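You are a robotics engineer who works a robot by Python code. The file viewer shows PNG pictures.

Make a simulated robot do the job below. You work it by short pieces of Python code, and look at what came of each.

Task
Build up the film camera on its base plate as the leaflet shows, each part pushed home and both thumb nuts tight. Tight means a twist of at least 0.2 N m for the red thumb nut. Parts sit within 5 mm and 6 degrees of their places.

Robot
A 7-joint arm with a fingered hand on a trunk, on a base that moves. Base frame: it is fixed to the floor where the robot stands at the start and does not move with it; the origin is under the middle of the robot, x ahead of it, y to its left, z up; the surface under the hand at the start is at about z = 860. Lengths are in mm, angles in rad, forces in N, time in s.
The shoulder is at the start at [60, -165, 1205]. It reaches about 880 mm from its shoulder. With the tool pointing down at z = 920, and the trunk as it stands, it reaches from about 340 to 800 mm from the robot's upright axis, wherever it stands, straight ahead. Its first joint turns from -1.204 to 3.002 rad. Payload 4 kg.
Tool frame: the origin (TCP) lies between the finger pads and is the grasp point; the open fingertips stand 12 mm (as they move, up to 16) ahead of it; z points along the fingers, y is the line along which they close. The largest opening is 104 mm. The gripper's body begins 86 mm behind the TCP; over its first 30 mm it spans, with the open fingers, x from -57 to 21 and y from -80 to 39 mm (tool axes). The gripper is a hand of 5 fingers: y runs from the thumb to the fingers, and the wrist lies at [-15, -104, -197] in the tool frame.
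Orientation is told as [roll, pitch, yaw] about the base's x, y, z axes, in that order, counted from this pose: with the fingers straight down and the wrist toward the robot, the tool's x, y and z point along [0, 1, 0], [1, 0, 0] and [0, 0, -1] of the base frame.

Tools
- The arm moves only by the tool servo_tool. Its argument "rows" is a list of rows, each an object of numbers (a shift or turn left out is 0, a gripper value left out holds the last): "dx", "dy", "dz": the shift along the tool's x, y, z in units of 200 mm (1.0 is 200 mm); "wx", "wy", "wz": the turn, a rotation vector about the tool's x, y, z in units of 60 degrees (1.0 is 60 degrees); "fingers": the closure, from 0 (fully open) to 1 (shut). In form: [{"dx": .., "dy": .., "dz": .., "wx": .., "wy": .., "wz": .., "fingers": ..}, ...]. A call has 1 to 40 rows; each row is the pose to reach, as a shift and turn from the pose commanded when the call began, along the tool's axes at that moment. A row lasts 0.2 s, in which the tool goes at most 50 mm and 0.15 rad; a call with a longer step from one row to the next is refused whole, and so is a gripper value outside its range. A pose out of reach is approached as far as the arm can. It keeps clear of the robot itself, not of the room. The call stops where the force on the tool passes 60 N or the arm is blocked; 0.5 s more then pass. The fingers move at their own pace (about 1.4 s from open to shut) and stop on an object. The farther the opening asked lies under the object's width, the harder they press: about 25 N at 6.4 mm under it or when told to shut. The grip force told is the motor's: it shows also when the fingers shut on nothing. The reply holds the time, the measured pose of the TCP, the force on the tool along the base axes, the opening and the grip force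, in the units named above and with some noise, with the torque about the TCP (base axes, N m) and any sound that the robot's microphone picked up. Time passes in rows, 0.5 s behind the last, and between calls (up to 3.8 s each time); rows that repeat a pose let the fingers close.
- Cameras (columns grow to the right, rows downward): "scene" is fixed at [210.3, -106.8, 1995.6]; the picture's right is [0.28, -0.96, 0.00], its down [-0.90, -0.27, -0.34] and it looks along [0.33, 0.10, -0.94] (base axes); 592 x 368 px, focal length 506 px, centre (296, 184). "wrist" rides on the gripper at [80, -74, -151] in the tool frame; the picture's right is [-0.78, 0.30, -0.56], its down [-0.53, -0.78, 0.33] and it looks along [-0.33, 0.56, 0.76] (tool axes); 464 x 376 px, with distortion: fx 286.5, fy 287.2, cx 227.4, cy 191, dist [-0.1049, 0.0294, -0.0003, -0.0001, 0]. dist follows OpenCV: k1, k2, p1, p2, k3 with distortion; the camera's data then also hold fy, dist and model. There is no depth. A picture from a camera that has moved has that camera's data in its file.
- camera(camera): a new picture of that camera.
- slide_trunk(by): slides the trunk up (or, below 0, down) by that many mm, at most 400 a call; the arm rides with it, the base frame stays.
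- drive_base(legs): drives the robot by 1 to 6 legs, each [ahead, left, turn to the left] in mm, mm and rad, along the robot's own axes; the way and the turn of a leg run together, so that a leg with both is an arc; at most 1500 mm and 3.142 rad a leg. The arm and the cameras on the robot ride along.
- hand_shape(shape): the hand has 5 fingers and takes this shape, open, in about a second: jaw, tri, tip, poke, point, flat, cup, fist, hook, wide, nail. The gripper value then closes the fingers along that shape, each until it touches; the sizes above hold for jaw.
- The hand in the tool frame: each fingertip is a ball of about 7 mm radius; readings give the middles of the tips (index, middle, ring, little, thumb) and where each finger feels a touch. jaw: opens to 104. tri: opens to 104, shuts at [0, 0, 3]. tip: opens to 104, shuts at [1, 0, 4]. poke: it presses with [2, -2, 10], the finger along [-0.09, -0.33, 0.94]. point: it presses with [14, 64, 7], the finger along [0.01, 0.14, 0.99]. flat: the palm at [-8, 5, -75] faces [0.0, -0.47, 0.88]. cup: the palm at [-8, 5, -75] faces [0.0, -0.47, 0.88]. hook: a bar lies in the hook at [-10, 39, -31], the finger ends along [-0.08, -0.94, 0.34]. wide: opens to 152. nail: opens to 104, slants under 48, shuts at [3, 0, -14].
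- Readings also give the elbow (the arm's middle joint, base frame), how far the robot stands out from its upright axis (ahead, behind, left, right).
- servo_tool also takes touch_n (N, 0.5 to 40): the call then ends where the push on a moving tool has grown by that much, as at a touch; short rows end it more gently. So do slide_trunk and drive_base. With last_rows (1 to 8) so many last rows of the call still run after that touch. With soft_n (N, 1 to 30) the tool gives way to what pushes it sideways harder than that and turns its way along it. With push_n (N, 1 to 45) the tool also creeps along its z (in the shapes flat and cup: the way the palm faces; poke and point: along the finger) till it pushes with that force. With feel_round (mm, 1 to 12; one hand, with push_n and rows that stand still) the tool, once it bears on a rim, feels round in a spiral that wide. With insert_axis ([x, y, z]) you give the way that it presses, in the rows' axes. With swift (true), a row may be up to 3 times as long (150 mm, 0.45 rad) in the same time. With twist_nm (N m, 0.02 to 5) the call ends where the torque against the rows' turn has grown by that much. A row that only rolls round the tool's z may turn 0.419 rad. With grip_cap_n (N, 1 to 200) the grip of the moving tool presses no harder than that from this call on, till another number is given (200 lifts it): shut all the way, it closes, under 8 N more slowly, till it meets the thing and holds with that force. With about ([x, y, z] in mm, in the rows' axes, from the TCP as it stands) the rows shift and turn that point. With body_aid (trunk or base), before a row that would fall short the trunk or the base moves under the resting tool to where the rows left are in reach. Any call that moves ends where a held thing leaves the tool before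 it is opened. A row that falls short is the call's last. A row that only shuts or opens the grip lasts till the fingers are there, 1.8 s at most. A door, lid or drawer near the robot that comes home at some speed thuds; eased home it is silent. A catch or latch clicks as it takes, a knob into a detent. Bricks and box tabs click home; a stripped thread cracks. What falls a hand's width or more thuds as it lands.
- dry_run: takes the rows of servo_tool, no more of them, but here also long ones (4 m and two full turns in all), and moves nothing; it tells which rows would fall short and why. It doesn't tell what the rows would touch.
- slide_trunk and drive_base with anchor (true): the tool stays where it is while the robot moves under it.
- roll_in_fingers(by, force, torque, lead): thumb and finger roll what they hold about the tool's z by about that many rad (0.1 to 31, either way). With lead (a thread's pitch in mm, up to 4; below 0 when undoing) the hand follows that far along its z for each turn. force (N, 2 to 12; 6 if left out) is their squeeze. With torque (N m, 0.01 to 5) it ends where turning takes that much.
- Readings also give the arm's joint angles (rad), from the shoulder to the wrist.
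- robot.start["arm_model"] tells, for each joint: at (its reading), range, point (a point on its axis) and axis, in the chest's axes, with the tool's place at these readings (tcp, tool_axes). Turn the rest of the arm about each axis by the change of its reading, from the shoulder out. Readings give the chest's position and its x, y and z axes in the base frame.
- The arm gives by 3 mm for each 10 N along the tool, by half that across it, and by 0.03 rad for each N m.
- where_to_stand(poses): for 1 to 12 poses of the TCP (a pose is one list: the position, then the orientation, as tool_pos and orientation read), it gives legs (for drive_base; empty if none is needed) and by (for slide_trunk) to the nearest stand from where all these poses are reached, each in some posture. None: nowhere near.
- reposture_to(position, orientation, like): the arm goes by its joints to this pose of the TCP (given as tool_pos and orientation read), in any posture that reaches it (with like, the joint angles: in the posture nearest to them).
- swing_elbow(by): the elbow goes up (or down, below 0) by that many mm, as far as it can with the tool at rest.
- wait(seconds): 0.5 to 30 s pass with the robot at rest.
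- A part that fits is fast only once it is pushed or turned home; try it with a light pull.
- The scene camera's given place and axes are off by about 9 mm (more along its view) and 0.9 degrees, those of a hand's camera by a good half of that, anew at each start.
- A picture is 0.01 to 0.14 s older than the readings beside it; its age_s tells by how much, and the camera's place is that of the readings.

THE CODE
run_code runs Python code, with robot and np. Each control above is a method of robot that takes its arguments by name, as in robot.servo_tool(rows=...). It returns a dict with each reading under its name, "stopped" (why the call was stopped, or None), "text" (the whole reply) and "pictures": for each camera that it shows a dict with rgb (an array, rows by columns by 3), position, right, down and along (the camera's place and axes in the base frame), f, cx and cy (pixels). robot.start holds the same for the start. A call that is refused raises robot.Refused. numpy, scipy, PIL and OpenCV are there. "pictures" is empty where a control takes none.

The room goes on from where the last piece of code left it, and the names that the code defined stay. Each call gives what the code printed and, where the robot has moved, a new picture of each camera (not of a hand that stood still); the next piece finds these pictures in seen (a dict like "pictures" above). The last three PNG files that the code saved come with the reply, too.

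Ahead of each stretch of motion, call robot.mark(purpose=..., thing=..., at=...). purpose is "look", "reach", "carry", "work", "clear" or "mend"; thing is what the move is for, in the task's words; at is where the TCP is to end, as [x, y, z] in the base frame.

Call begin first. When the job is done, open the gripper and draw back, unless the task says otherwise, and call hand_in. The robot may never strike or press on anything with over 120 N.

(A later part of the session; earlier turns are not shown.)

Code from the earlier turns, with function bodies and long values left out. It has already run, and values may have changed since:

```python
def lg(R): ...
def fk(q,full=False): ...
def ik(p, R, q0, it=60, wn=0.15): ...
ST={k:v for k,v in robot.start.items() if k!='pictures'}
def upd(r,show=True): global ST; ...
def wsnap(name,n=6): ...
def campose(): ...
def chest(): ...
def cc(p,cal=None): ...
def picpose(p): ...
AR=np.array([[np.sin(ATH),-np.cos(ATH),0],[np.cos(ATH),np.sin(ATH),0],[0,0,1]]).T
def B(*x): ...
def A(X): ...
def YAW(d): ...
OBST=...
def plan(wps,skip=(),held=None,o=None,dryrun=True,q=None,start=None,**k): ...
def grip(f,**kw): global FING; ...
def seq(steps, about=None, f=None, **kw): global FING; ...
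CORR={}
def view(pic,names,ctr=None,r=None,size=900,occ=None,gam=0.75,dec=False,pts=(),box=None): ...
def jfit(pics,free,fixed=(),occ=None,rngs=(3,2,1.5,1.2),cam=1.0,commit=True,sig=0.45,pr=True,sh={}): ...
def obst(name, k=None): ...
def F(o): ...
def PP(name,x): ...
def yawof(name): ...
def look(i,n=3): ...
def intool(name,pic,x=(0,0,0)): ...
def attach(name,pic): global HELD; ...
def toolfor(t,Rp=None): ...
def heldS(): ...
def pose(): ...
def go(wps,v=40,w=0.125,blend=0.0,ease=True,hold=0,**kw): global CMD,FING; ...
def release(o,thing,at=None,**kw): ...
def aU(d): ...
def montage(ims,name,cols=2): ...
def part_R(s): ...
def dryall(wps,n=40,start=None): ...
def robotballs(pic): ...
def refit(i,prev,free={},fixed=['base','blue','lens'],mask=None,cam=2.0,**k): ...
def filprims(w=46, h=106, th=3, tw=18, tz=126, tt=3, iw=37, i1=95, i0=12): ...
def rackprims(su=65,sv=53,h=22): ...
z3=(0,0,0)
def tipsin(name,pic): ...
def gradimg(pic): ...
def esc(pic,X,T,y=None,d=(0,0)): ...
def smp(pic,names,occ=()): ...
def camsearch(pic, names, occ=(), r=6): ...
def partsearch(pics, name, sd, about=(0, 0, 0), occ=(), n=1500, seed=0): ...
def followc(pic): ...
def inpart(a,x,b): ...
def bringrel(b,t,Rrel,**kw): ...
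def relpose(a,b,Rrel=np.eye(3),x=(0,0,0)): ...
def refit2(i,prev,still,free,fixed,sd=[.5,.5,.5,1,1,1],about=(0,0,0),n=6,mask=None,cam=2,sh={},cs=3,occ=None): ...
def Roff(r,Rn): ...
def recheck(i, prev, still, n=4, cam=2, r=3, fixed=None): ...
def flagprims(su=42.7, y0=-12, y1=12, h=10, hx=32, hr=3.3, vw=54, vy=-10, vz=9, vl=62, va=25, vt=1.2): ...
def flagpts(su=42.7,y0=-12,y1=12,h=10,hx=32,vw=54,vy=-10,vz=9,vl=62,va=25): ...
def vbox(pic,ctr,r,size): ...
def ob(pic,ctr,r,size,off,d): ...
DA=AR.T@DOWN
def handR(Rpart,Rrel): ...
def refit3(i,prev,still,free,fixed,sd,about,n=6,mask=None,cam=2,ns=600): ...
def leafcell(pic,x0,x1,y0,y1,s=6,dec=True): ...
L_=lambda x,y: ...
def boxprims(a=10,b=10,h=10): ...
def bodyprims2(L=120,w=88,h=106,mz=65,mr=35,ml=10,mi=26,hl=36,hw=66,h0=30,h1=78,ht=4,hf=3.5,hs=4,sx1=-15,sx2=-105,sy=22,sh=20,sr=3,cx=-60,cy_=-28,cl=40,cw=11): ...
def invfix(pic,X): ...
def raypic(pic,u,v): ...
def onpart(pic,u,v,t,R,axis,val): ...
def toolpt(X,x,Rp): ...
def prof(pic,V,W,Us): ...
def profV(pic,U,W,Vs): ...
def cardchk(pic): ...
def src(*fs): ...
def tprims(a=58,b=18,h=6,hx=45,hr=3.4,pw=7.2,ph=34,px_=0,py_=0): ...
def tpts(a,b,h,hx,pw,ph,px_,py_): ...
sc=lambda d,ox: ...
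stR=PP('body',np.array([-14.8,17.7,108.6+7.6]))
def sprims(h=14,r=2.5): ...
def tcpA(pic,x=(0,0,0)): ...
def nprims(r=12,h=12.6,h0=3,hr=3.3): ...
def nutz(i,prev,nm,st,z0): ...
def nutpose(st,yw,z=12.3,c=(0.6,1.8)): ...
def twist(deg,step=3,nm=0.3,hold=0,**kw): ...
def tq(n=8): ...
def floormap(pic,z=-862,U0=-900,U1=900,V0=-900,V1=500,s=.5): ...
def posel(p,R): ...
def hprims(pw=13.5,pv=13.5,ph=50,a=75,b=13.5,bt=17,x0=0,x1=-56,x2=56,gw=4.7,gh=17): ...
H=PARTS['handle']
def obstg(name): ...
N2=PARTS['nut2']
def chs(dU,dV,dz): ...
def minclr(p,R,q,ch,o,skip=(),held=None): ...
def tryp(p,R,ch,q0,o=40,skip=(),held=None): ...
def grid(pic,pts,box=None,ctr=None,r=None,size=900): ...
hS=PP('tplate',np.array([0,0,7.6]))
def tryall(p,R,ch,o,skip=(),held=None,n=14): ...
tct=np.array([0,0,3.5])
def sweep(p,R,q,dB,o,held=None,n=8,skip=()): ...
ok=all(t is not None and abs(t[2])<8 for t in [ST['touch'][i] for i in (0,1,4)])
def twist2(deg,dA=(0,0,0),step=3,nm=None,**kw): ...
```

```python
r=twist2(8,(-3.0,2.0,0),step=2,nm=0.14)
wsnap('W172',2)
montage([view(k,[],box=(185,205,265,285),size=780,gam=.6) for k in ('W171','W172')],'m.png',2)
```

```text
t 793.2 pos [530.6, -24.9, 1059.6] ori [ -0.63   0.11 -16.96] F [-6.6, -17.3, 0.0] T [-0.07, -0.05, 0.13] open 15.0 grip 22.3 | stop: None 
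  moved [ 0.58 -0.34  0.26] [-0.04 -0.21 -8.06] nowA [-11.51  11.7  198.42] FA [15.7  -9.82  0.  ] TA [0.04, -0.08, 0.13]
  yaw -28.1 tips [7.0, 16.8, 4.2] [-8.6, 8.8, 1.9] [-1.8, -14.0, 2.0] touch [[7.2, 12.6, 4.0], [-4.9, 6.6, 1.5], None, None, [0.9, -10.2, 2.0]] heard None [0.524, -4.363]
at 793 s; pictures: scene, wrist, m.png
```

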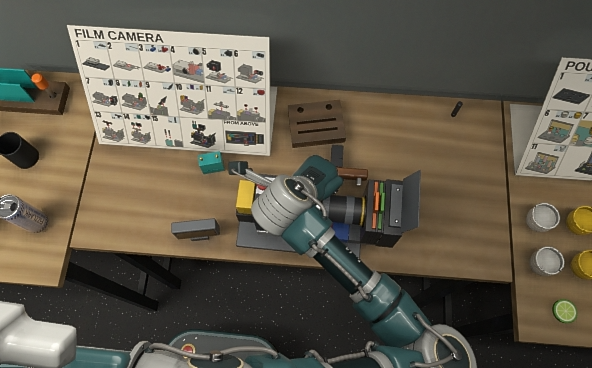

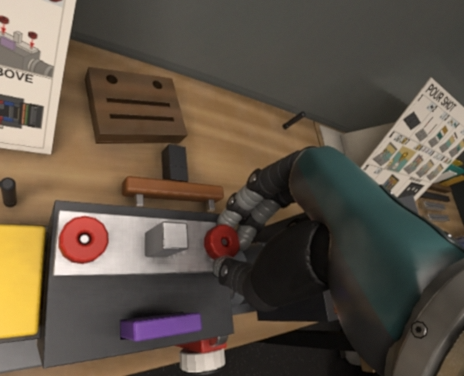

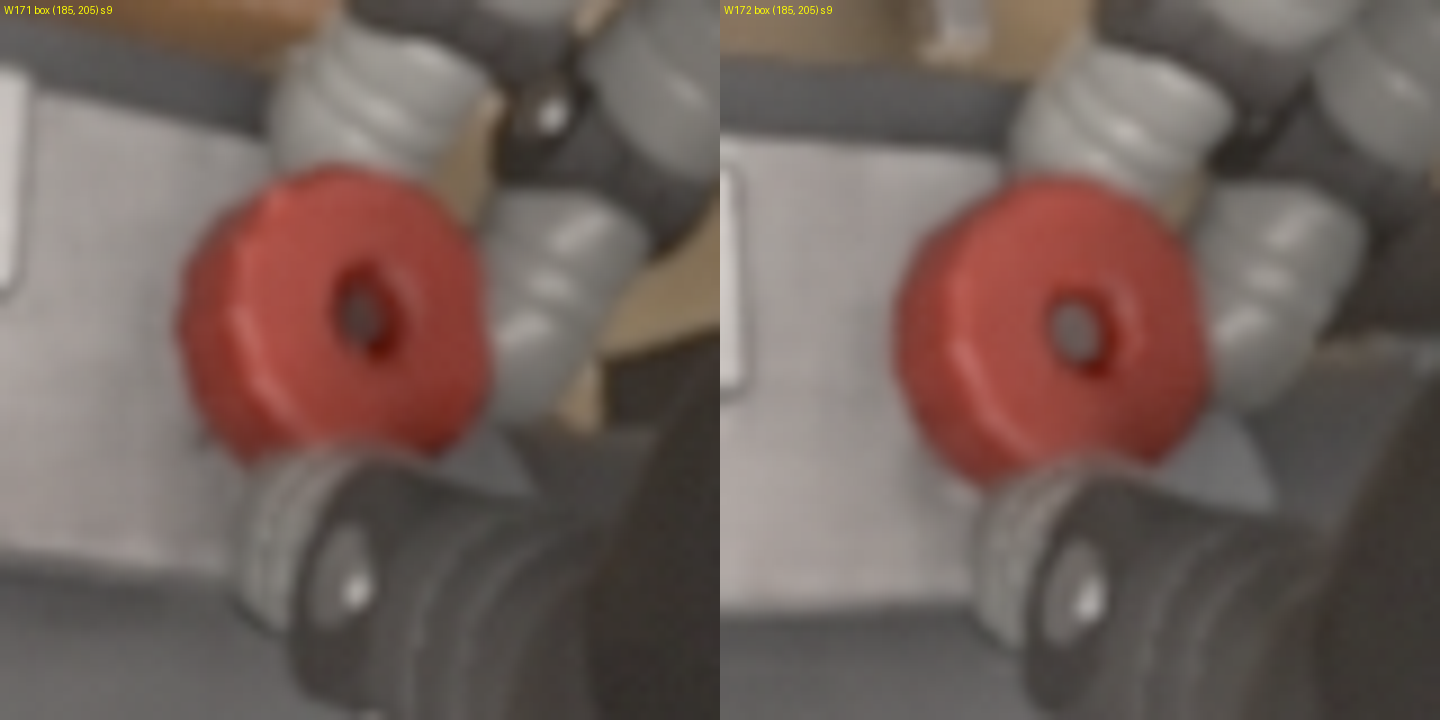

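```python
seq([([0,0,0],z3,F(36))]*2,grip_cap_n=8)
pics=nutz(173,'W169','nut2',stR,0.3)
corr=tcpA('W173')-A(picpose('W173')[0]);print('corr',corr)
p1,R1=nutpose(stR+[0,.3,0],22,z=12.3,c=(0.4,1.8))
go([(p1,R1,F(35))],blend=1.5,hold=1)
pics=nutz(174,'W173','nut2',stR,1.3);print(intool('nut2','W174',(0,0,8.5))[0])
for k in ('W152','W153','W169','W170','W171'):
    c=cc(k);im=c['fl'];m=(im[...,0]>1.6*im[...,1])&(im[...,0]>60);m[:215]=0;m[275:]=0;m[:,:195]=0;m[:,255:]=0
    print(k,np.argwhere(m).mean(0)[::-1].round(1),m.sum())
```

```text
t 796.5 pos [530.4, -25.3, 1059.8] ori [ -0.06   0.   -16.79] F [0.1, -0.7, -0.7] T [0.0, -0.03, 0.01] open 38.5 grip 0.0 | stop: None 
  moved [-0.36  0.89  0.47] [0.26 0.46 0.38] nowA [-11.86  12.59 198.89] FA [ 0.62 -0.87 -0.37] TA [0.03, -0.01, 0.01]
camsearch W173 [-1.7 -0.3  1.5 -0.2 -0.4 -0.3] score 5.44
partsearch nut2 [ 0.  -0.1  0.7  0.   0.   0. ] score 4.33 from 4.23 [np.float64(4.33), np.float64(4.33), np.float64(4.33), np.float64(4.33), np.float64(4.33)]
nut gap [-0.05 -0.32  1.59] TCP [ 3.09 -3.89 12.68]
tips in nut2 [[7.5, 22.9, 7.1], [21.2, 14.1, 7.1], [-9.1, -26.8, 8.5]] touch []
corr [ 0.16  1.21 -1.71]
t 798.6 pos [533.8, -15.3, 1060.2] ori [-0.17 -0.06 32.95] F [0.0, -0.5, 0.1] T [0.0, 0.02, 0.0] open 37.1 grip 0.1 | stop: None 
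  atA [-20.21  18.34 198.04] errA [-6.3   3.07 -0.47] [ 0.09 -0.11 -0.23] FA [ 0.49 -0.1   0.1 ] q [0.272, 1.333, -0.565, 2.187, 0.939, -0.883, 0.461]
camsearch W174 [-1.2 -0.5  1.8 -0.3  0.1 -0.3] score 5.22
partsearch nut2 [-0.  -0.  -0.2  0.1  0.1  0. ] score 4.95 from 4.94 [np.float64(4.95), np.float64(4.95), np.float64(4.95), np.float64(4.95), np.float64(4.95)]
nut gap [ 0.07 -0.14  1.45] TCP [-3.84  1.67 12.7 ]
tips in nut2 [[-20.2, 20.6, 7.0], [-6.3, 28.2, 8.6], [5.8, -22.5, 8.5]] touch []
[-2.95 -3.23  2.73]
W152 [226.  243.9] 998
W153 [223.7 243.5] 805
W169 [228.4 245.3] 1052
W170 [227.5 243.9] 941
W171 [221.6 239.6] 882
at 799 s; pictures: scene, wrist
```

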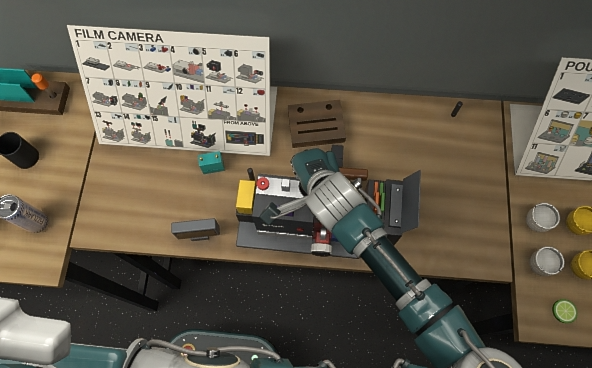

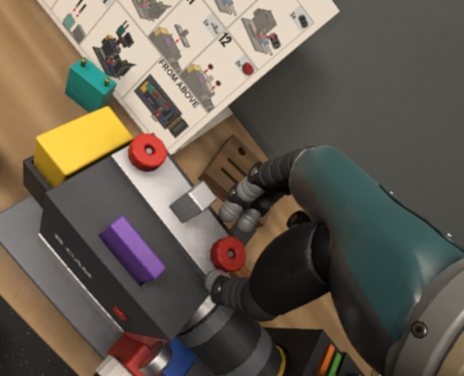

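```python
seq([([3,-2,0],z3,F(35)),([5.1,-3.2,-.3],z3,F(33)),([5.1,-3.2,-.3],z3,F(32))])
pics=nutz(175,'W174','nut2',stR,1.3);print(intool('nut2','W175',(0,0,8.5))[0])
```

```text
t 799.8 pos [530.7, -22.2, 1061.5] ori [-0.06 -0.23 32.83] F [-0.1, 0.5, 0.0] T [0.0, -0.02, 0.01] open 33.2 grip 0.0 | stop: None 
  moved [ 5.9  -2.55  0.97] [ 0.04  0.11 -0.21] nowA [-14.05  15.11 199.66] FA [-0.51 -0.    0.  ] TA [0.02, -0.0, 0.01]
camsearch W175 [-2.3  0.3  1.9 -0.3 -0.4 -0.3] score 5.05
partsearch nut2 [-0.  -0.  -0.2  0.  -0.  -0. ] score 5.02 from 5.01 [np.float64(5.02), np.float64(5.02), np.float64(5.02), np.float64(5.02), np.float64(5.02)]
nut gap [-0.05 -0.04  1.38] TCP [ 1.07 -1.31 12.76]
tips in nut2 [[-14.4, 17.5, 7.9], [-0.2, 23.7, 7.5], [9.5, -22.2, 8.5]] touch []
[0.59 1.57 2.9 ]
at 800 s; pictures: scene, wrist
```

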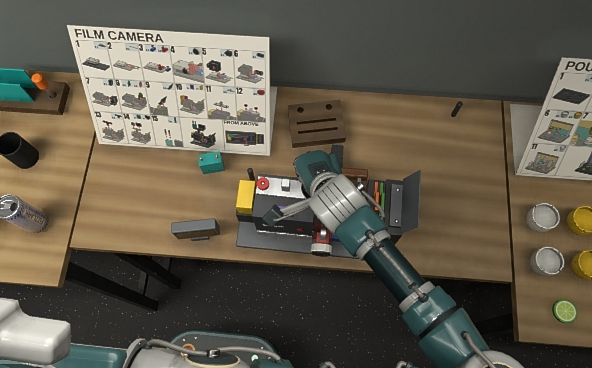

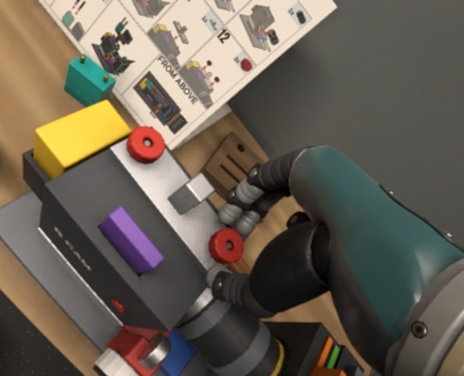

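```python
robot.mark(purpose='work',thing='red thumb nut',at=pose()[0].round().tolist())
seq([(z3,z3,1)]*3,grip_cap_n=8)
seq([(z3,z3,1)]*4,grip_cap_n=24)
def redc():
    im=robot.camera(camera='wrist')['pictures']['wrist']['rgb'].astype(float);m=(im[...,0]>1.6*im[...,1])&(im[...,0]>60);m[:212]=0;m[278:]=0;m[:,:192]=0;m[:,258:]=0
    return np.argwhere(m).mean(0)[::-1].round(1)
print(ST['fingertips'],ST.get('touch'),redc())
for i in range(4):
    r=twist2(15,step=3,nm=0.3)
    Fl=np.linalg.norm(ST['force'][:2]);rc=redc();print('   T',ST['ft_torque'][2],'Fl %.1f'%Fl,rc)
    if ST['ft_torque'][2]>=0.28 or Fl>7 or r['stopped']: break
wsnap('W176',2)
montage([view(k,[],box=(185,205,265,285),size=780,gam=.6) for k in ('W175','W176')],'m.png',2)
```

```text
t 801.5 pos [530.6, -21.9, 1061.8] ori [-0.06 -0.23 32.83] F [-0.2, 0.3, 0.0] T [0.02, 0.03, 0.02] open 18.5 grip 6.2 | stop: None 
  moved [-0.29 -0.07  0.24] [0.03 0.   0.02] nowA [-14.34  15.04 199.89] FA [-0.14  0.25  0.04] TA [-0.03, 0.03, 0.02]
t 802.8 pos [530.4, -21.9, 1061.5] ori [-0.06 -0.23 32.83] F [-0.4, 1.6, -0.1] T [0.01, -0.03, 0.0] open 15.2 grip 23.9 | stop: None 
  moved [-0.03 -0.16 -0.23] [-0.02 -0.01 -0.03] nowA [-14.37  14.88 199.67] FA [-1.03 -0.45  0.24] TA [0.03, 0.0, 0.0]
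[[9.3, 13.8, 2.6], [-7.7, 15.1, 3.9], [-25.0, -4.4, -66.3], [-37.2, -5.4, -71.1], [1.7, -15.6, 3.5]] [[7.0, 10.4, 3.2], [-7.7, 11.6, 4.0], None, None, [-0.4, -11.3, 2.5]] [227.2 244.9]
t 804.3 pos [530.4, -20.1, 1061.5] ori [ 0.11 -0.11 18.33] F [-1.3, 3.2, 0.2] T [0.05, -0.04, 0.09] open 13.7 grip 24.6 | stop: None 
  moved [-1.77 -0.45 -0.56] [  0.08   0.08 -14.57] nowA [-16.14  14.43 199.11] FA [-3.39 -0.66  0.2 ] TA [0.05, 0.04, 0.09]
  yaw 7.2 tips [9.1, 13.3, 4.2] [-7.4, 16.0, 3.9] [-3.9, -16.1, 2.0] touch [[6.0, 10.4, 3.9], [-6.6, 11.4, 3.8], None, None, [-4.3, -10.8, 3.4]] heard None [1.047, -3.84]
   T 0.09 Fl 3.5 [230.2 247. ]
t 805.8 pos [530.8, -20.1, 1061.3] ori [-0.06 -0.23  3.21] F [-3.6, 3.2, 0.6] T [0.04, -0.01, 0.28] open 13.1 grip 24.2 | stop: None 
  moved [ 0.19 -0.21  0.26] [  0.07  -0.12 -15.03] nowA [-15.95  14.22 199.37] FA [-3.84 -2.91  0.6 ] TA [0.02, 0.04, 0.28]
  yaw -7.9 tips [10.4, 12.6, 3.6] [-6.6, 15.3, 3.6] [-3.8, -15.3, 1.7] touch [[6.5, 10.0, 2.7], [-4.9, 11.7, 3.9], None, None, [-2.7, -10.7, 1.9]] heard None [0.873, -4.014]
   T 0.28 Fl 4.8 [227.8 246. ]
at 806 s; pictures: scene, wrist, m.png
```

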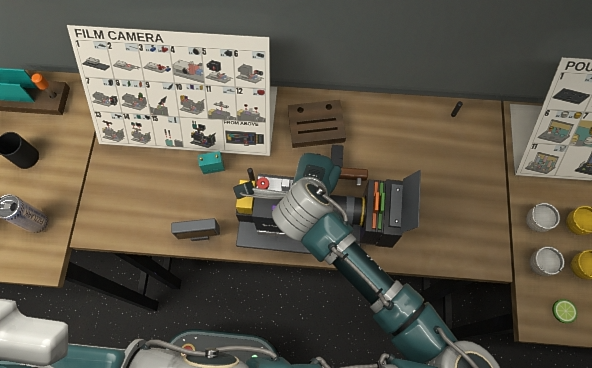

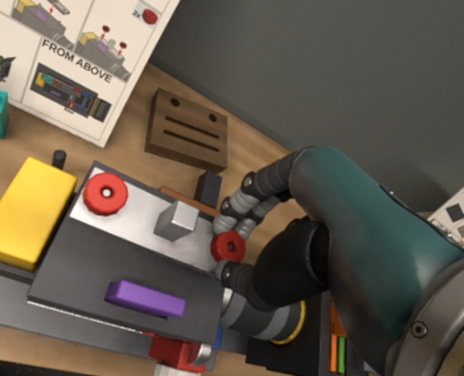

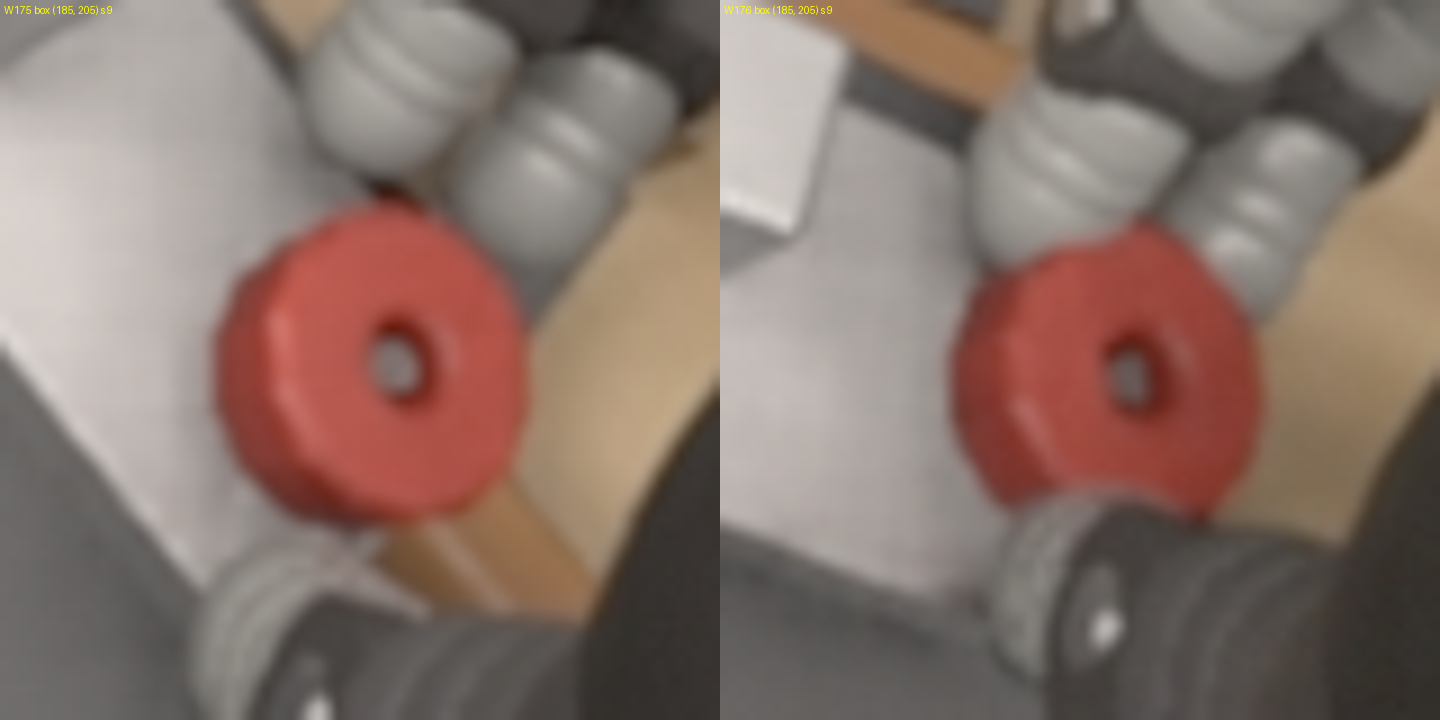

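```python
r=twist2(5,step=2.5,nm=0.08);print('   T',ST['ft_torque'][2],redc())
```

```text
t 806.8 pos [530.4, -20.3, 1061.3] ori [-0.23 -0.11 -1.6 ] F [-3.3, 1.2, 0.0] T [-0.04, 0.03, 0.33] open 14.8 grip 24.4 | stop: None 
  moved [-0.26 -0.5  -0.66] [-0.21  0.03 -4.87] nowA [-16.21  13.72 198.72] FA [-1.82 -3.01  0.  ] TA [-0.04, -0.03, 0.33]
  yaw -12.8 tips [8.8, 12.6, 3.0] [-11.4, 12.9, 3.2] [0.8, -15.6, 2.9] touch [[6.2, 11.3, 2.9], [-8.7, 9.7, 3.3], None, None, [1.0, -11.2, 3.1]] heard None [0.698, -4.189]
   T 0.33 [227.8 244.2]
at 807 s; pictures: scene, wrist
```

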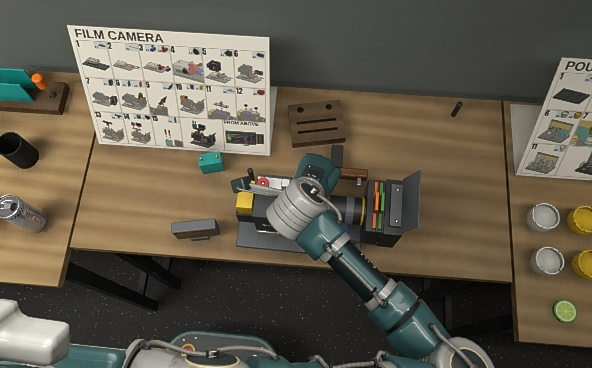

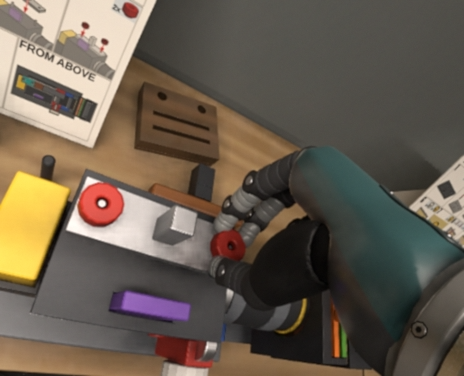

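```python
N2['t']=stR.copy();N2['R']=np.eye(3);obst('nut2')
for k in [k for k in OBST if k in('body#5','body#6')]: OBST.pop(k)
jfit(['W155','W167','S167'],{'handle':[2,2,.01,.01,.01,1]},occ=['handle','body','mbox','tplate'],cam=1.5,rngs=(3,2,1.5,1.2)) if 'W155' in CORR else None
obstg('handle')
gH=np.array([0,-1.0,36.5]);aH=3
Rp=handR(YAW(yawof('handle') if False else 1.4),aU(aH)@YAW(-90));RrelH=(AR@H['R']).T@Rp;pH=B(PP('handle',gH))-Rp@tct;print(A(pH))
p0,R0=campose();Y=lambda y:handR(np.eye(3),YAW(y))
wps=[(p0+[0,0,42],R0,F(40)),(B([15,95,262]),Y(-30),F(46)),(B([40,160,200]),Y(-68),F(48)),(pH+AR@[0,4,105],Rp,F(48)),(pH+[0,0,42],Rp,F(46),25)]
FING=F(38);ps,qs=plan(wps,blend=2.2,skip=('nut2#0','tplate#0'));FING=1.0
ps2,qs2=plan([(pH,Rp)],start=ps[-1][:2],q=qs[-1],o=44,skip=('table',))
Rq=AR@YAW(180-0.6)@RrelH;pq=B(hS+YAW(180)@gH)-Rq@tct
def Rmix(s,t): return AR@aU(t*(90-2*aH)+aH)@YAW(-90+180*s)@DA
print(np.degrees(lg(Rmix(1,1)@Rq.T)))
HELD=('handle',(B(H['t'])-pH)@Rp,Rp.T@AR@H['R'])
w3=[(pH+[0,0,40],Rp,1,15),(pH+AR@[0,5,190],Rmix(.12,0)),(B([20,150,300]),Rmix(.45,.1)),(B([-20,100,325]),Rmix(.8,.5)),(pq+AR@[0,20,85],Rmix(1,1)),(pq+[0,0,42],Rq,1,15)]
ps3,qs3=plan(w3,start=(pH,Rp),q=qs2[-1],held=heldS(),o=26,blend=2.5,skip=('table','handle#0','handle#1','handle#2','handle#3'))
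print(np.round(qs3[::3],2))
```

```text
[ 40.48 154.77  16.1 ]
rows 17 err 0.0 q [0.65, 0.51, -0.75, 1.25, 0.16, -1.73, 1.95] margin [1.42, 0.91, 1.82, 0.21, 2.24, 0.13, 1.05] elbowA [  54.12 -169.99  283.9 ]
clear: [('tplate#1', 12, 'row16', 's32'), ('card#0', 14, 'row0', 's17'), ('body#0', 19, 'row0', 's0'), ('handle#1', 22, 'row16', 's5'), ('handle#0', 23, 'row16', 's5')]
every row is in reach

rows 3 err 0.0 q [0.64, 0.47, -0.77, 1.12, 0.13, -1.62, 1.98] margin [1.79, 0.87, 1.8, 1.09, 2.71, 0.31, 1.03] elbowA [  40.03 -170.08  275.02]
clear: [('tplate#1', -15, 'row2', 's32'), ('nut2#0', -9, 'row2', 's32'), ('handle#1', 3, 'row2', 's6'), ('tplate#0', 3, 'row2', 's32'), ('card#0', 4, 'row2', 's31')]
[ 0.  -0.   0.6]
rows 39 err 0.0 q [0.09, 1.51, -0.97, 2.24, -1.75, -0.62, 1.19] margin [1.25, 0.87, 1.6, 0.22, 1.11, 0.17, 1.03] elbowA [ 238.07 -350.47  479.36]
clear: [('tplate#1', -13, 'row0', 's160'), ('nut2#0', -7, 'row0', 's160'), ('card#0', 5, 'row0', 's159'), ('tplate#0', 5, 'row0', 's160'), ('body#0', 10, 'row0', 's161')]
[[ 0.64  0.47 -0.76  1.13  0.13 -1.63  1.97]
 [ 0.65  0.52 -0.74  1.27  0.16 -1.73  1.93]
 [ 0.72  0.67 -0.74  1.57  0.26 -1.84  1.7 ]
 [ 0.76  0.82 -0.75  1.78  0.36 -1.74  1.48]
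 [ 0.75  0.97 -0.75  1.92  0.47 -1.51  1.26]
 [ 0.75  1.12 -0.72  1.99  0.64 -1.24  0.98]
 [ 0.68  1.25 -0.73  2.08  0.64 -0.95  0.78]
 [ 0.6   1.39 -0.76  2.15  0.56 -0.63  0.61]
 [ 0.57  1.5  -0.81  2.16  0.54 -0.3   0.38]
 [ 0.36  1.56 -0.71  2.2  -0.3  -0.13  0.88]
 [ 0.25  1.59 -0.8   2.28 -1.26 -0.33  1.38]
 [ 0.18  1.57 -0.89  2.29 -1.6  -0.5   1.26]
 [ 0.11  1.53 -0.95  2.25 -1.73 -0.6   1.2 ]]
at 807 s; pictures: scene, wrist
```

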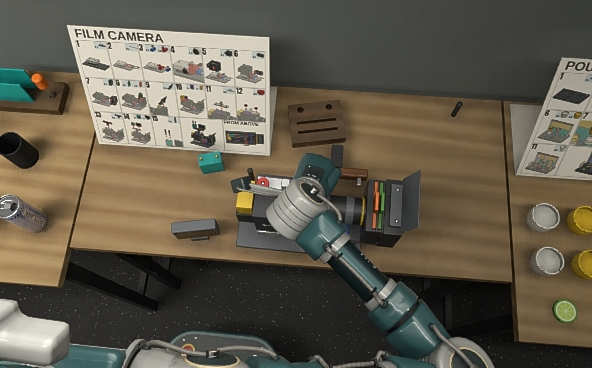

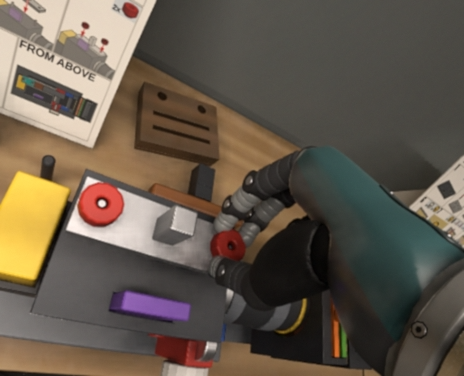

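```python
ch=chest();c_,Rc_=ch
def ik0(p,R,q0,wn=0.0): return ik(Rc_.T@(p-c_),Rc_.T@R,np.array(q0,float),it=60,wn=wn)
SK=('table','handle#0','handle#1','handle#2','handle#3','rack#0')
fam=[]
for q0 in ([.85,.55,-1.2,1.1,.45,-1.6,2.1],[1.0,.58,-1.5,1.1,.7,-1.5,2.25],[1.1,.58,-1.75,1.1,.88,-1.45,2.33],[1.2,.55,-2.0,1.1,1.05,-1.35,2.4],[1.3,.5,-2.2,1.1,1.2,-1.25,2.45]):
    q,e1,e2=ik0(pH,Rp,q0);b,el=minclr(pH,Rp,q,ch,44,SK);fam.append(q);print(q.round(2),round(e1,1),(int(b[0]),)+b[1:],el.round())
phov=pH+AR@[0,4,95]
qh,e1,e2=ik0(phov,Rp,fam[2]);print('hover',qh.round(2),minclr(phov,Rp,qh,ch,48,SK))
pl_=p0+AR@[4,12,58];ql,_,_=ik0(pl_,R0,ST['joint angles']);print(ql.round(2))
def jsweep(qa,qb,o,skip=(),held=None,n=12):
    for s in np.linspace(0,1,n):
        q=qa+(qb-qa)*s;p,R=fk(q);p=c_+Rc_@p;R=Rc_@R;b,el=minclr(p,R,q,ch,o,skip,held);print('  %.2f'%s,A(p).round(),(int(b[0]),)+b[1:],'z',(AR.T@R[:,2]).round(2))
jsweep(ql,qh,44,('table',))
```

```text
[ 0.82  0.58 -1.18  1.12  0.45 -1.56  2.17] 0.0 (3, 'tplate#1', 32) [  69. -145.  320.]
[ 0.98  0.61 -1.51  1.12  0.67 -1.48  2.3 ] 0.0 (15, 'tplate#1', 32) [  77. -123.  356.]
[ 1.11  0.6  -1.75  1.12  0.83 -1.4   2.38] 0.0 (21, 'tplate#1', 33) [  75. -106.  383.]
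[ 1.24  0.57 -2.    1.12  0.99 -1.31  2.45] 0.0 (25, 'tplate#1', 33) [ 67. -89. 411.]
[ 1.33  0.52 -2.21  1.12  1.13 -1.22  2.5 ] 0.0 (28, 'tplate#1', 33) [ 54. -74. 433.]
hover [ 1.26  0.72 -1.72  1.35  0.88 -1.58  2.35] ((np.float64(53.4736567657302), 'mbox#1', 16), array([ 107.92, -110.2 ,  431.22]))
[ 0.4   1.17 -0.47  2.31  0.69 -1.48  1.07]
  0.00 [-12.  26. 257.] (45, 'tplate#1', 17) z [ 0.  0. -1.]
  0.09 [-18.  36. 232.] (22, 'tplate#1', 17) z [-0.08 -0.05 -1.  ]
  0.18 [-24.  46. 209.] (7, 'tplate#1', 17) z [-0.14 -0.1  -0.98]
  0.27 [-29.  56. 187.] (-3, 'tplate#1', 18) z [-0.2  -0.13 -0.97]
  0.36 [-34.  66. 166.] (-8, 'body#0', 17) z [-0.23 -0.15 -0.96]
  0.45 [-35.  75. 147.] (0, 'body#0', 18) z [-0.25 -0.15 -0.96]
  0.55 [-34.  86. 130.] (13, 'body#0', 18) z [-0.26 -0.15 -0.95]
  0.64 [-29.  97. 116.] (17, 'body#0', 13) z [-0.24 -0.13 -0.96]
  0.73 [-19. 110. 106.] (26, 'body#0', 22) z [-0.21 -0.1  -0.97]
  0.82 [ -4. 124. 102.] (35, 'body#0', 22) z [-0.16 -0.06 -0.99]
  0.91 [ 16. 140. 103.] (48, 'body#0', 22) z [-0.09 -0.01 -1.  ]
  1.00 [ 40. 159. 111.] (53, 'mbox#1', 16) z [-0.    0.05 -1.  ]
at 807 s; pictures: none, as the robot has not moved
```

```python
release(36,'red thumb nut',at=pose()[0]+[0,0,45],grip_cap_n=8)
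gH=np.array([0,-1.0,36.8]);aH=1
Rp=handR(YAW(1.4),aU(aH)@YAW(-90));RrelH=(AR@H['R']).T@Rp;pH=B(PP('handle',gH))-Rp@tct
p0,R0=campose()
wps=[(p0+[0,0,42],R0,F(40)),(B([15,95,262]),Y(-28),F(46)),(B([40,160,195]),Y(-66),F(48))]
ps,qs=plan(wps,blend=2.2,skip=('nut2#0','tplate#0'))
robot.mark(purpose='reach',thing='handle',at=pH.round().tolist())
go(wps,blend=2.2);print('elbow',A(np.array(ST['elbow'])))
upd(robot.swing_elbow(by=95));print('elbow',A(np.array(ST['elbow'])),ST['joint angles'],A(pose()[0]))
wps=[(pH+AR@[0,4,105],Rp,F(48)),(pH+[0,0,45],Rp,F(46),25)]
ps,qs=plan(wps,blend=1.5);ps2,qs2=plan([(pH,Rp)],start=ps[-1][:2],q=qs[-1],o=44,skip=('table',))
```

```text
t 808.3 pos [531.4, -20.1, 1060.7] ori [-0.34 -0.11 -2.06] F [-1.1, 0.0, -1.1] T [-0.01, 0.0, 0.02] open 34.8 grip 0.1 | stop: None 
  tips [[8.9, 24.8, 4.4], [-9.2, 25.4, 3.8], [-25.3, -8.4, -56.3], [-36.5, -8.5, -61.8], [-0.3, -26.7, 2.9]]
rows 11 err 0.0 q [0.76, 0.69, -0.72, 1.6, 0.3, -1.85, 1.55] margin [1.43, 1.09, 1.85, 0.21, 2.24, 0.16, 1.45] elbowA [ 107.21 -169.06  330.02]
clear: [('card#0', 15, 'row0', 's17'), ('body#0', 19, 'row0', 's0'), ('body#1', 27, 'row0', 's5'), ('tplate#1', 28, 'row0', 's17'), ('lens#2', 35, 'row0', 's5')]
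every row is in reach

t 811.0 pos [682.3, -48.2, 1057.6] ori [  0.06   0.17 -54.6 ] F [0.0, 0.0, 0.1] T [0.0, 0.02, -0.02] open 46.6 grip 0.0 | stop: None 
  atA [ 40.53 158.24 195.13] errA [ 0.53 -1.76  0.13] [-0.    0.3   0.25] FA [0.  0.  0.1] q [0.707, 0.66, -0.634, 1.625, 0.237, -1.871, 1.496]
elbow [  98.15 -175.49  319.  ]
t 812.2 pos [684.6, -47.4, 1059.2] ori [  0.11   0.06 -54.6 ] F [-0.3, -0.6, -0.3] T [0.0, -0.02, -0.01] open 46.6 grip 0.1 | stop: None 
elbow [ 144.04 -153.65  409.8 ] [1.087, 0.859, -1.243, 1.623, 0.634, -1.721, 1.831] [ 39.7  160.33 195.52]
rows 8 err 0.0 q [0.95, 0.65, -1.3, 1.24, 0.6, -1.65, 2.19] margin [1.89, 1.05, 1.26, 0.92, 2.23, 0.25, 0.81] elbowA [  89.07 -131.6   354.08]
clear: [('handle#1', 25, 'row7', 's5'), ('handle#0', 26, 'row7', 's5'), ('tplate#1', 40, 'row7', 's33'), ('handle#3', 45, 'row7', 's5'), ('body#0', 47, 'row7', 's24')]
every row is in reach

rows 3 err 0.0 q [0.9, 0.59, -1.32, 1.1, 0.57, -1.54, 2.2] margin [2.03, 0.99, 1.24, 1.07, 2.27, 0.38, 0.8] elbowA [  70.69 -130.23  336.41]
clear: [('handle#1', 3, 'row2', 's6'), ('handle#0', 7, 'row1', 's0'), ('tplate#1', 10, 'row2', 's32'), ('nut2#0', 13, 'row2', 's32'), ('handle#3', 24, 'row2', 's6')]
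at 812 s; pictures: scene, wrist
```

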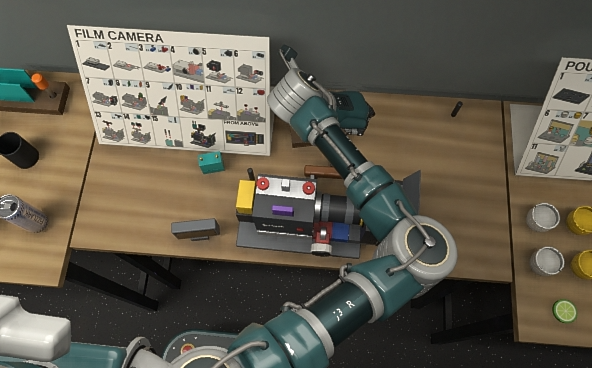

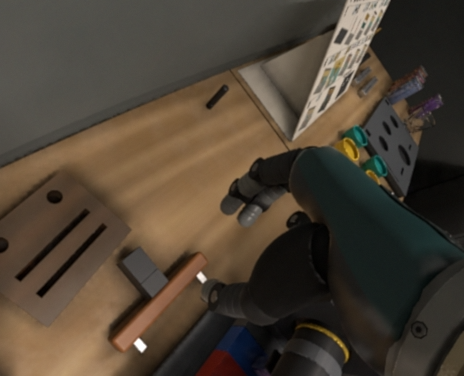

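```python
upd(robot.swing_elbow(by=55));print('elbow',A(np.array(ST['elbow'])),ST['joint angles'])
ps,qs=plan(wps,blend=1.5,dryrun=False);ps2,qs2=plan([(pH,Rp)],start=ps[-1][:2],q=qs[-1],o=44,skip=SK)
go(wps,blend=1.5);print('elbow',A(np.array(ST['elbow'])))
pics=look(177,3);CORR['W177']=np.zeros(6);CORR['S177']=CORR['S167'].copy()
camsearch('W177',['handle'],r=7);jfit(['W177'],{'handle':[.01,.01,.01,.01,.01,.5]},fixed=['rack'],cam=3,rngs=(2,1.5,1.2));tipsin('handle','W177')
plan([(pH,Rp)],o=44,skip=SK,dryrun=False)
montage([view('W177',['handle'],ctr=(40,150,15),r=100,size=900)],'m.png',1)
```

```text
t 813.2 pos [684.8, -47.7, 1059.6] ori [  0.     0.06 -54.43] F [-0.8, 0.0, 0.3] T [-0.01, 0.0, 0.0] open 46.6 grip 0.1 | stop: None 
elbow [ 147.35 -139.94  463.  ] [1.356, 0.883, -1.628, 1.621, 0.812, -1.593, 1.969]
rows 8 err 0.0 q [1.12, 0.66, -1.63, 1.23, 0.81, -1.54, 2.31] margin [1.63, 1.06, 0.94, 0.92, 2.02, 0.37, 0.69] elbowA [  91.98 -111.16  394.96]
clear: [('handle#1', 25, 'row7', 's5'), ('handle#0', 26, 'row7', 's5'), ('handle#3', 45, 'row7', 's5'), ('body#0', 47, 'row7', 's24'), ('tplate#1', 47, 'row7', 's33')]
rows 3 err 0.0 q [1.05, 0.59, -1.63, 1.09, 0.77, -1.46, 2.3] margin [1.86, 1.0, 0.94, 1.06, 2.07, 0.48, 0.69] elbowA [  72.72 -110.1   370.8 ]
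clear: [('tplate#1', 22, 'row2', 's32'), ('nut2#0', 26, 'row2', 's32'), ('body#0', 30, 'row2', 's33'), ('tplate#0', 31, 'row2', 's33'), ('nut1#0', 43, 'row2', 's33')]
t 815.3 pos [679.0, -50.2, 922.5] ori [  1.15   0.11 -77.41] F [-0.8, -0.4, 0.0] T [0.01, 0.0, 0.01] open 46.4 grip 0.0 | stop: None 
  atA [ 40.66 154.85  60.24] errA [ 0.18  0.25 -0.86] [ 0.15  0.15 -0.01] FA [ 0.24 -0.86  0.  ] q [1.119, 0.667, -1.616, 1.246, 0.796, -1.555, 2.313]
elbow [  92.66 -113.87  390.5 ]
camsearch W177 [-1.2  0.6 -0.7  0.   0.   0. ] score 3.76
handle t [39.58, 191.44, 13.6] rot [90.0, 0.84, 0.84] sd [0.01, 0.01, 0.01, 0.01, 0.01, 0.11]
   [('W177', 'handle', 225, 0.14), ('W177', 'rack', 92, 0.2)]
   cam {'W177': [1.54, 0.08, 0.89, 0.11, 0.64, -0.06]}
tips in handle [[30.3, 43.6, 27.9], [29.5, 43.2, 46.4], [-31.6, 43.8, 37.0]] touch []
rows 3 err 0.0 q [1.04, 0.6, -1.61, 1.1, 0.76, -1.46, 2.3] margin [1.87, 1.0, 0.95, 1.06, 2.07, 0.48, 0.7] elbowA [  72.94 -110.8   369.51]
clear: [('tplate#1', 21, 'row2', 's32'), ('nut2#0', 26, 'row2', 's32'), ('body#0', 30, 'row2', 's33'), ('tplate#0', 31, 'row2', 's33'), ('nut1#0', 43, 'row2', 's33')]
at 815 s; pictures: scene, wrist, m.png
```

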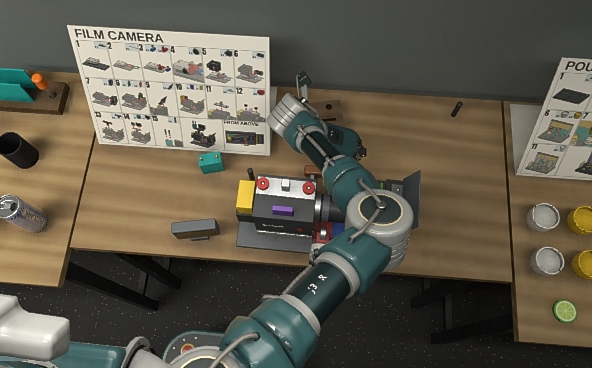

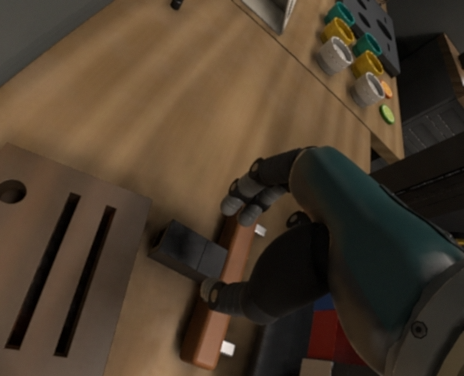

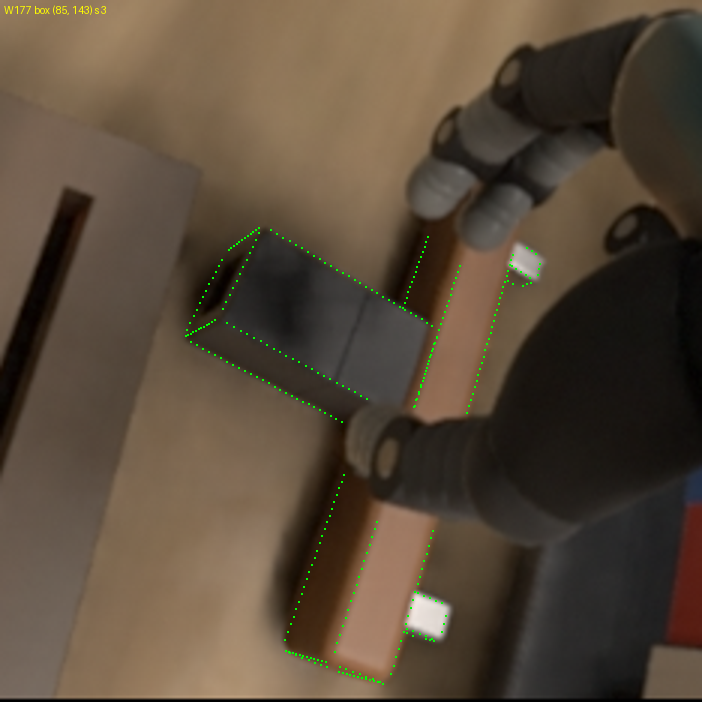

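```python
d=np.array([0.8,0.3,-44.5])
seq([(d*s,z3,F(o)) for s,o in ((.15,45),(.35,44),(.55,43),(.75,42),(.9,41),(1,40),(1,40))],touch_n=4)
wsnap('W178',3);CORR['W178']=CORR['W177'].copy();camsearch('W178',['handle'],r=3)
jfit(['W178'],{'handle':[.01]*6},fixed=['rack'],cam=3,rngs=(2,1.5,1.2));tipsin('handle','W178');print('elbow',A(np.array(ST['elbow'])))
```

```text
t 817.4 pos [680.0, -50.7, 878.4] ori [  0.97   0.11 -77.35] F [0.2, -0.3, 0.6] T [-0.01, -0.03, 0.0] open 39.6 grip 0.0 | stop: None 
  moved [  1.43  -1.1  -44.53] [ 0.   -0.06 -0.03] nowA [ 40.91 153.87  16.25] FA [0.33 0.14 0.6 ] TA [0.03, -0.02, 0.0]
camsearch W178 [ 1.3 -0.3  1.   0.1  0.6 -0.1] score 2.85
handle t [39.58, 191.44, 13.6] rot [90.0, 0.84, 0.84] sd [0.01, 0.01, 0.01, 0.01, 0.01, 0.01]
   [('W178', 'handle', 206, 0.2), ('W178', 'rack', 107, 0.14)]
   cam {'W178': [-1.4, -3.52, 1.86, 0.88, 0.05, 0.33]}
tips in handle [[28.1, -1.5, 28.6], [28.0, -2.0, 46.9], [-25.0, -0.5, 38.0]] touch []
elbow [  74.75 -110.64  369.6 ]
at 817 s; pictures: scene, wrist
```

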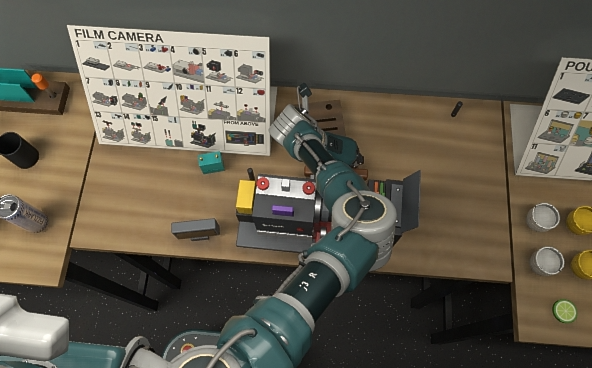

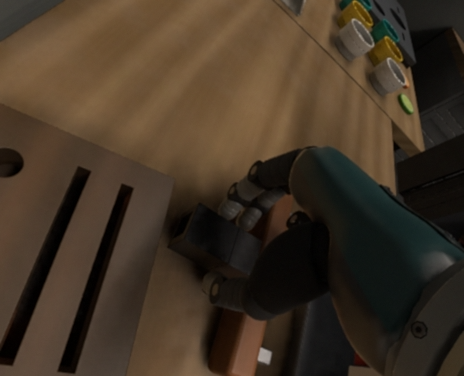

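```python
seq([([-1.1,.6,0],z3,F(34)),([-1.1,.6,0],z3,1),([-1.1,.6,0],z3,1)],grip_cap_n=7)
grip(1,n=3,grip_cap_n=18)
wsnap('W179',4);CORR['W179']=CORR['W178'].copy();camsearch('W179',['rack'],['handle'],r=2)
partsearch(['W179'],'handle',[1,1,.5,.7,.7,1],about=gH,n=300)
jfit(['W179'],{'handle':[1,1,.5,1,1,1.5]},fixed=['rack'],cam=2,rngs=(1.5,1.2));tipsin('handle','W179');attach('handle','W179')
for k in [k for k in OBST if k.startswith('handle#')]: OBST.pop(k)
montage([view('W179',['handle'],ctr=(40,150,15),r=90,size=800,gam=.5)],'m.png',1)
p0,R0=pose();Rhq=YAW(180-0.6)
pq,Rq=toolfor(hS,Rhq)
def Rmix(s,t): return AR@aU(t*(90-2*aH)+aH)@YAW(-90+180*s)@DA
w3=[(p0+[0,0,40],R0,1,15),(p0+AR@[0,5,180],Rmix(.12,0)),(B([20,150,295]),Rmix(.45,.1)),(B([-20,100,320]),Rmix(.8,.5)),(pq+AR@[0,15,85],Rq),(pq+[0,0,44],Rq,1,15)]
ps3,qs3=plan(w3,held=heldS(),o=26,blend=2.5,skip=('table',))
print(np.round(qs3[::3],2))
```

```text
t 819.1 pos [679.4, -49.9, 878.1] ori [  1.09   0.   -77.46] F [-0.1, -0.5, 1.0] T [-0.01, -0.01, 0.0] open 25.5 grip 7.2 | stop: None 
  moved [-2.46  2.44 -0.04] [ 0.05 -0.02 -0.01] nowA [ 38.45 156.31  16.21] FA [ 0.17 -0.13  0.2 ] TA [0.01, -0.01, 0.0]
t 820.1 pos [679.7, -50.1, 878.2] ori [  1.09   0.   -77.46] F [0.0, 0.2, -1.2] T [0.02, -0.02, 0.01] open 23.0 grip 18.3 | stop: None 
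  tips [[7.9, 18.1, 4.4], [-8.7, 18.8, 3.1], [-25.2, -5.2, -65.2], [-36.7, -6.1, -70.2], [0.3, -18.4, 3.1]]
camsearch W179 [-1.8 -2.1  1.6  0.9  0.1  0.3] score 3.14
partsearch handle [-0.4  0.4 -0.  -0.5  0.1  0.2] score 3.24 from 3.11 [np.float64(3.23), np.float64(3.24), np.float64(3.22), np.float64(3.23), np.float64(3.23)]
handle t [38.77, 191.8, 13.41] rot [89.42, 0.55, 1.47] sd [0.32, 0.19, 0.45, 0.38, 0.31, 0.18]
   [('W179', 'handle', 177, 0.17), ('W179', 'rack', 109, 0.1)]
   cam {'W179': [-0.91, 0.02, 1.25, 0.18, 0.26, 0.24]}
tips in handle [[18.6, -2.4, 28.3], [19.2, -1.6, 44.9], [-18.0, -1.1, 35.8]] touch [[14.4, -2.1, 28.0], [14.3, -1.8, 45.3], [-14.2, -1.1, 35.5]]
held handle at [36.14 -0.58  2.92] rot off deg [-0.42 -1.62 -0.23]
rows 38 err 0.0 q [0.83, 1.51, -1.75, 2.23, -1.73, -0.7, 1.16] margin [1.53, 0.98, 0.81, 0.21, 1.13, 0.41, 0.69] elbowA [ 237.05 -334.99  488.13]
clear: [('rack#0', 12, 'row0', 's37'), ('tplate#1', 15, 'row37', 's28'), ('plate', 30, 'row0', 's133'), ('nut2#0', 30, 'row0', 's160'), ('body#0', 34, 'row0', 's161')]
every row is in reach

[[ 1.06  0.6  -1.64  1.1   0.78 -1.46  2.31]
 [ 1.12  0.68 -1.61  1.25  0.78 -1.54  2.28]
 [ 1.29  0.85 -1.6   1.57  0.78 -1.6   2.05]
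 [ 1.37  0.99 -1.61  1.78  0.72 -1.48  1.8 ]
 [ 1.41  1.13 -1.6   1.92  0.69 -1.26  1.51]
 [ 1.44  1.26 -1.58  1.99  0.74 -1.01  1.16]
 [ 1.4   1.36 -1.59  2.1   0.58 -0.78  0.97]
 [ 1.35  1.46 -1.6   2.16  0.41 -0.51  0.79]
 [ 1.32  1.53 -1.62  2.16  0.34 -0.21  0.54]
 [ 1.16  1.58 -1.58  2.23 -0.78 -0.19  1.25]
 [ 1.05  1.59 -1.66  2.29 -1.35 -0.41  1.33]
 [ 0.94  1.56 -1.72  2.29 -1.64 -0.59  1.19]
 [ 0.84  1.51 -1.75  2.23 -1.72 -0.7   1.16]]
at 820 s; pictures: scene, wrist, m.png
```

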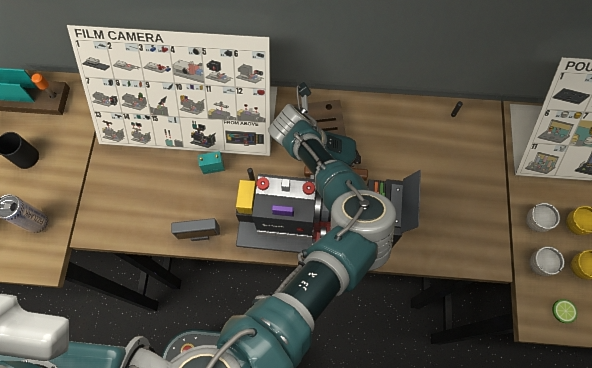

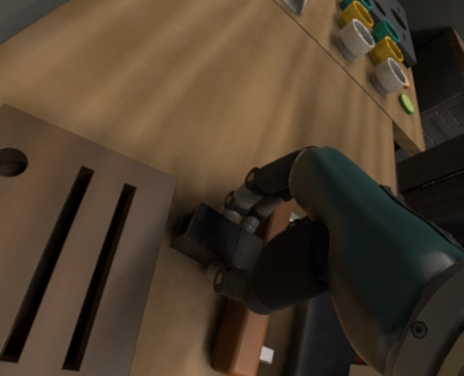

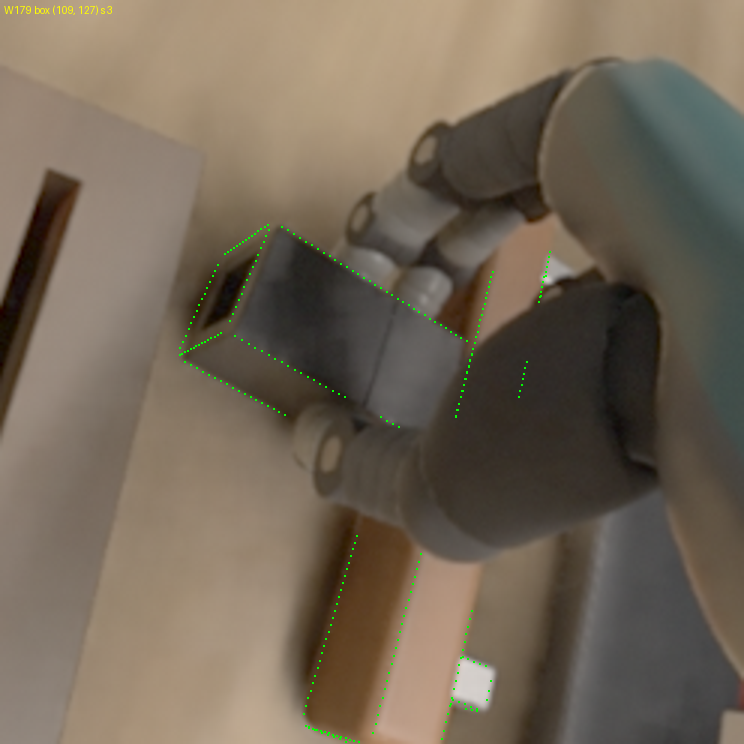

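```python
robot.mark(purpose='carry',thing='handle',at=pq.round().tolist())
go(w3,blend=2.5);print('elbow',A(np.array(ST['elbow'])))
CORR['W179']=np.array([-1.,-1,1.5,0,0,0]);CORR['S179']=CORR['S167'].copy()
FXB=['body','tplate','nut1','nut2','yellow','card']
pics=refit3(180,'W179',FXB,{},FXB,[1.5,1.5,1.5,2.5,2,2],gH,ns=500)
relpose('handle','tplate',YAW(180));tipsin('handle','W180')
montage([view(pics[0],['handle','tplate','body','card','nut1','nut2'],ctr=hS+[0,0,45],r=90,size=900,gam=.6),view(pics[1],['handle','tplate','body'],ctr=hS+[0,0,60],r=110,size=900)],'m.png',2)
```

```text
t 828.2 pos [523.1, 23.1, 1127.8] ori [-87.89  -0.34 100.04] F [0.0, -0.3, -2.0] T [0.0, 0.02, -0.01] open 21.8 grip 17.5 | stop: None 
  atA [-59.8   16.18 265.22] errA [0.07 0.46 0.5 ] [-0.45  0.18 -0.05] FA [ 0.29 -0.06 -2.  ] q [0.906, 1.501, -1.819, 2.239, -1.695, -0.695, 1.133]
elbow [ 234.31 -330.65  487.  ]
camsearch W180 [-1.  -1.   1.5  0.   0.   0. ] score 4.46
partsearch handle [-1.   2.5  0.7 -3.   0.6 -1.4] score 5.07 from 3.89 [np.float64(5.07), np.float64(5.07), np.float64(5.06), np.float64(5.04), np.float64(5.07)]
handle t [-59.52, 20.36, 228.47] rot [1.67, 4.5, 177.88] sd [0.12, 0.25, 0.1, 0.2, 0.1, 0.14]
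   [('W180', 'handle', 199, 0.21), ('W180', 'body', 236, 0.19), ('W180', 'tplate', 134, 0.24), ('W180', 'nut2', 33, 0.29), ('W180', 'yellow', 16, 0.34), ('W180', 'card', 59, 0.32), ('S180', 'handle', 130, 0.17), ('S180', 'body', 90, 0.19), ('S180', 'tplate', 40, 0.23), ('S180', 'nut1', 3, 0.31), ('S180', 'nut2', 21, 0.2), ('S180', 'yellow', 34, 0.22)]
   cam {'W180': [-1.0, -1.35, 1.25, 0.13, 0.01, 0.01], 'S180': [-1.31, -0.21, -1.4, 0.0, -0.0, -0.0]}
held handle at [35.21  0.93  3.71] rot off deg [1.   0.72 0.63]
  handle in tplate [-0.16, 2.75, 51.57] rot err [-2.9, 1.06, -1.46]
tips in handle [[17.1, 0.3, 25.3], [17.9, 0.4, 43.6], [-19.7, 0.3, 34.1]] touch [[13.2, 0.7, 26.0], [13.4, -0.3, 44.0], [-14.5, 0.7, 35.0]]
at 828 s; pictures: scene, wrist, m.png
```

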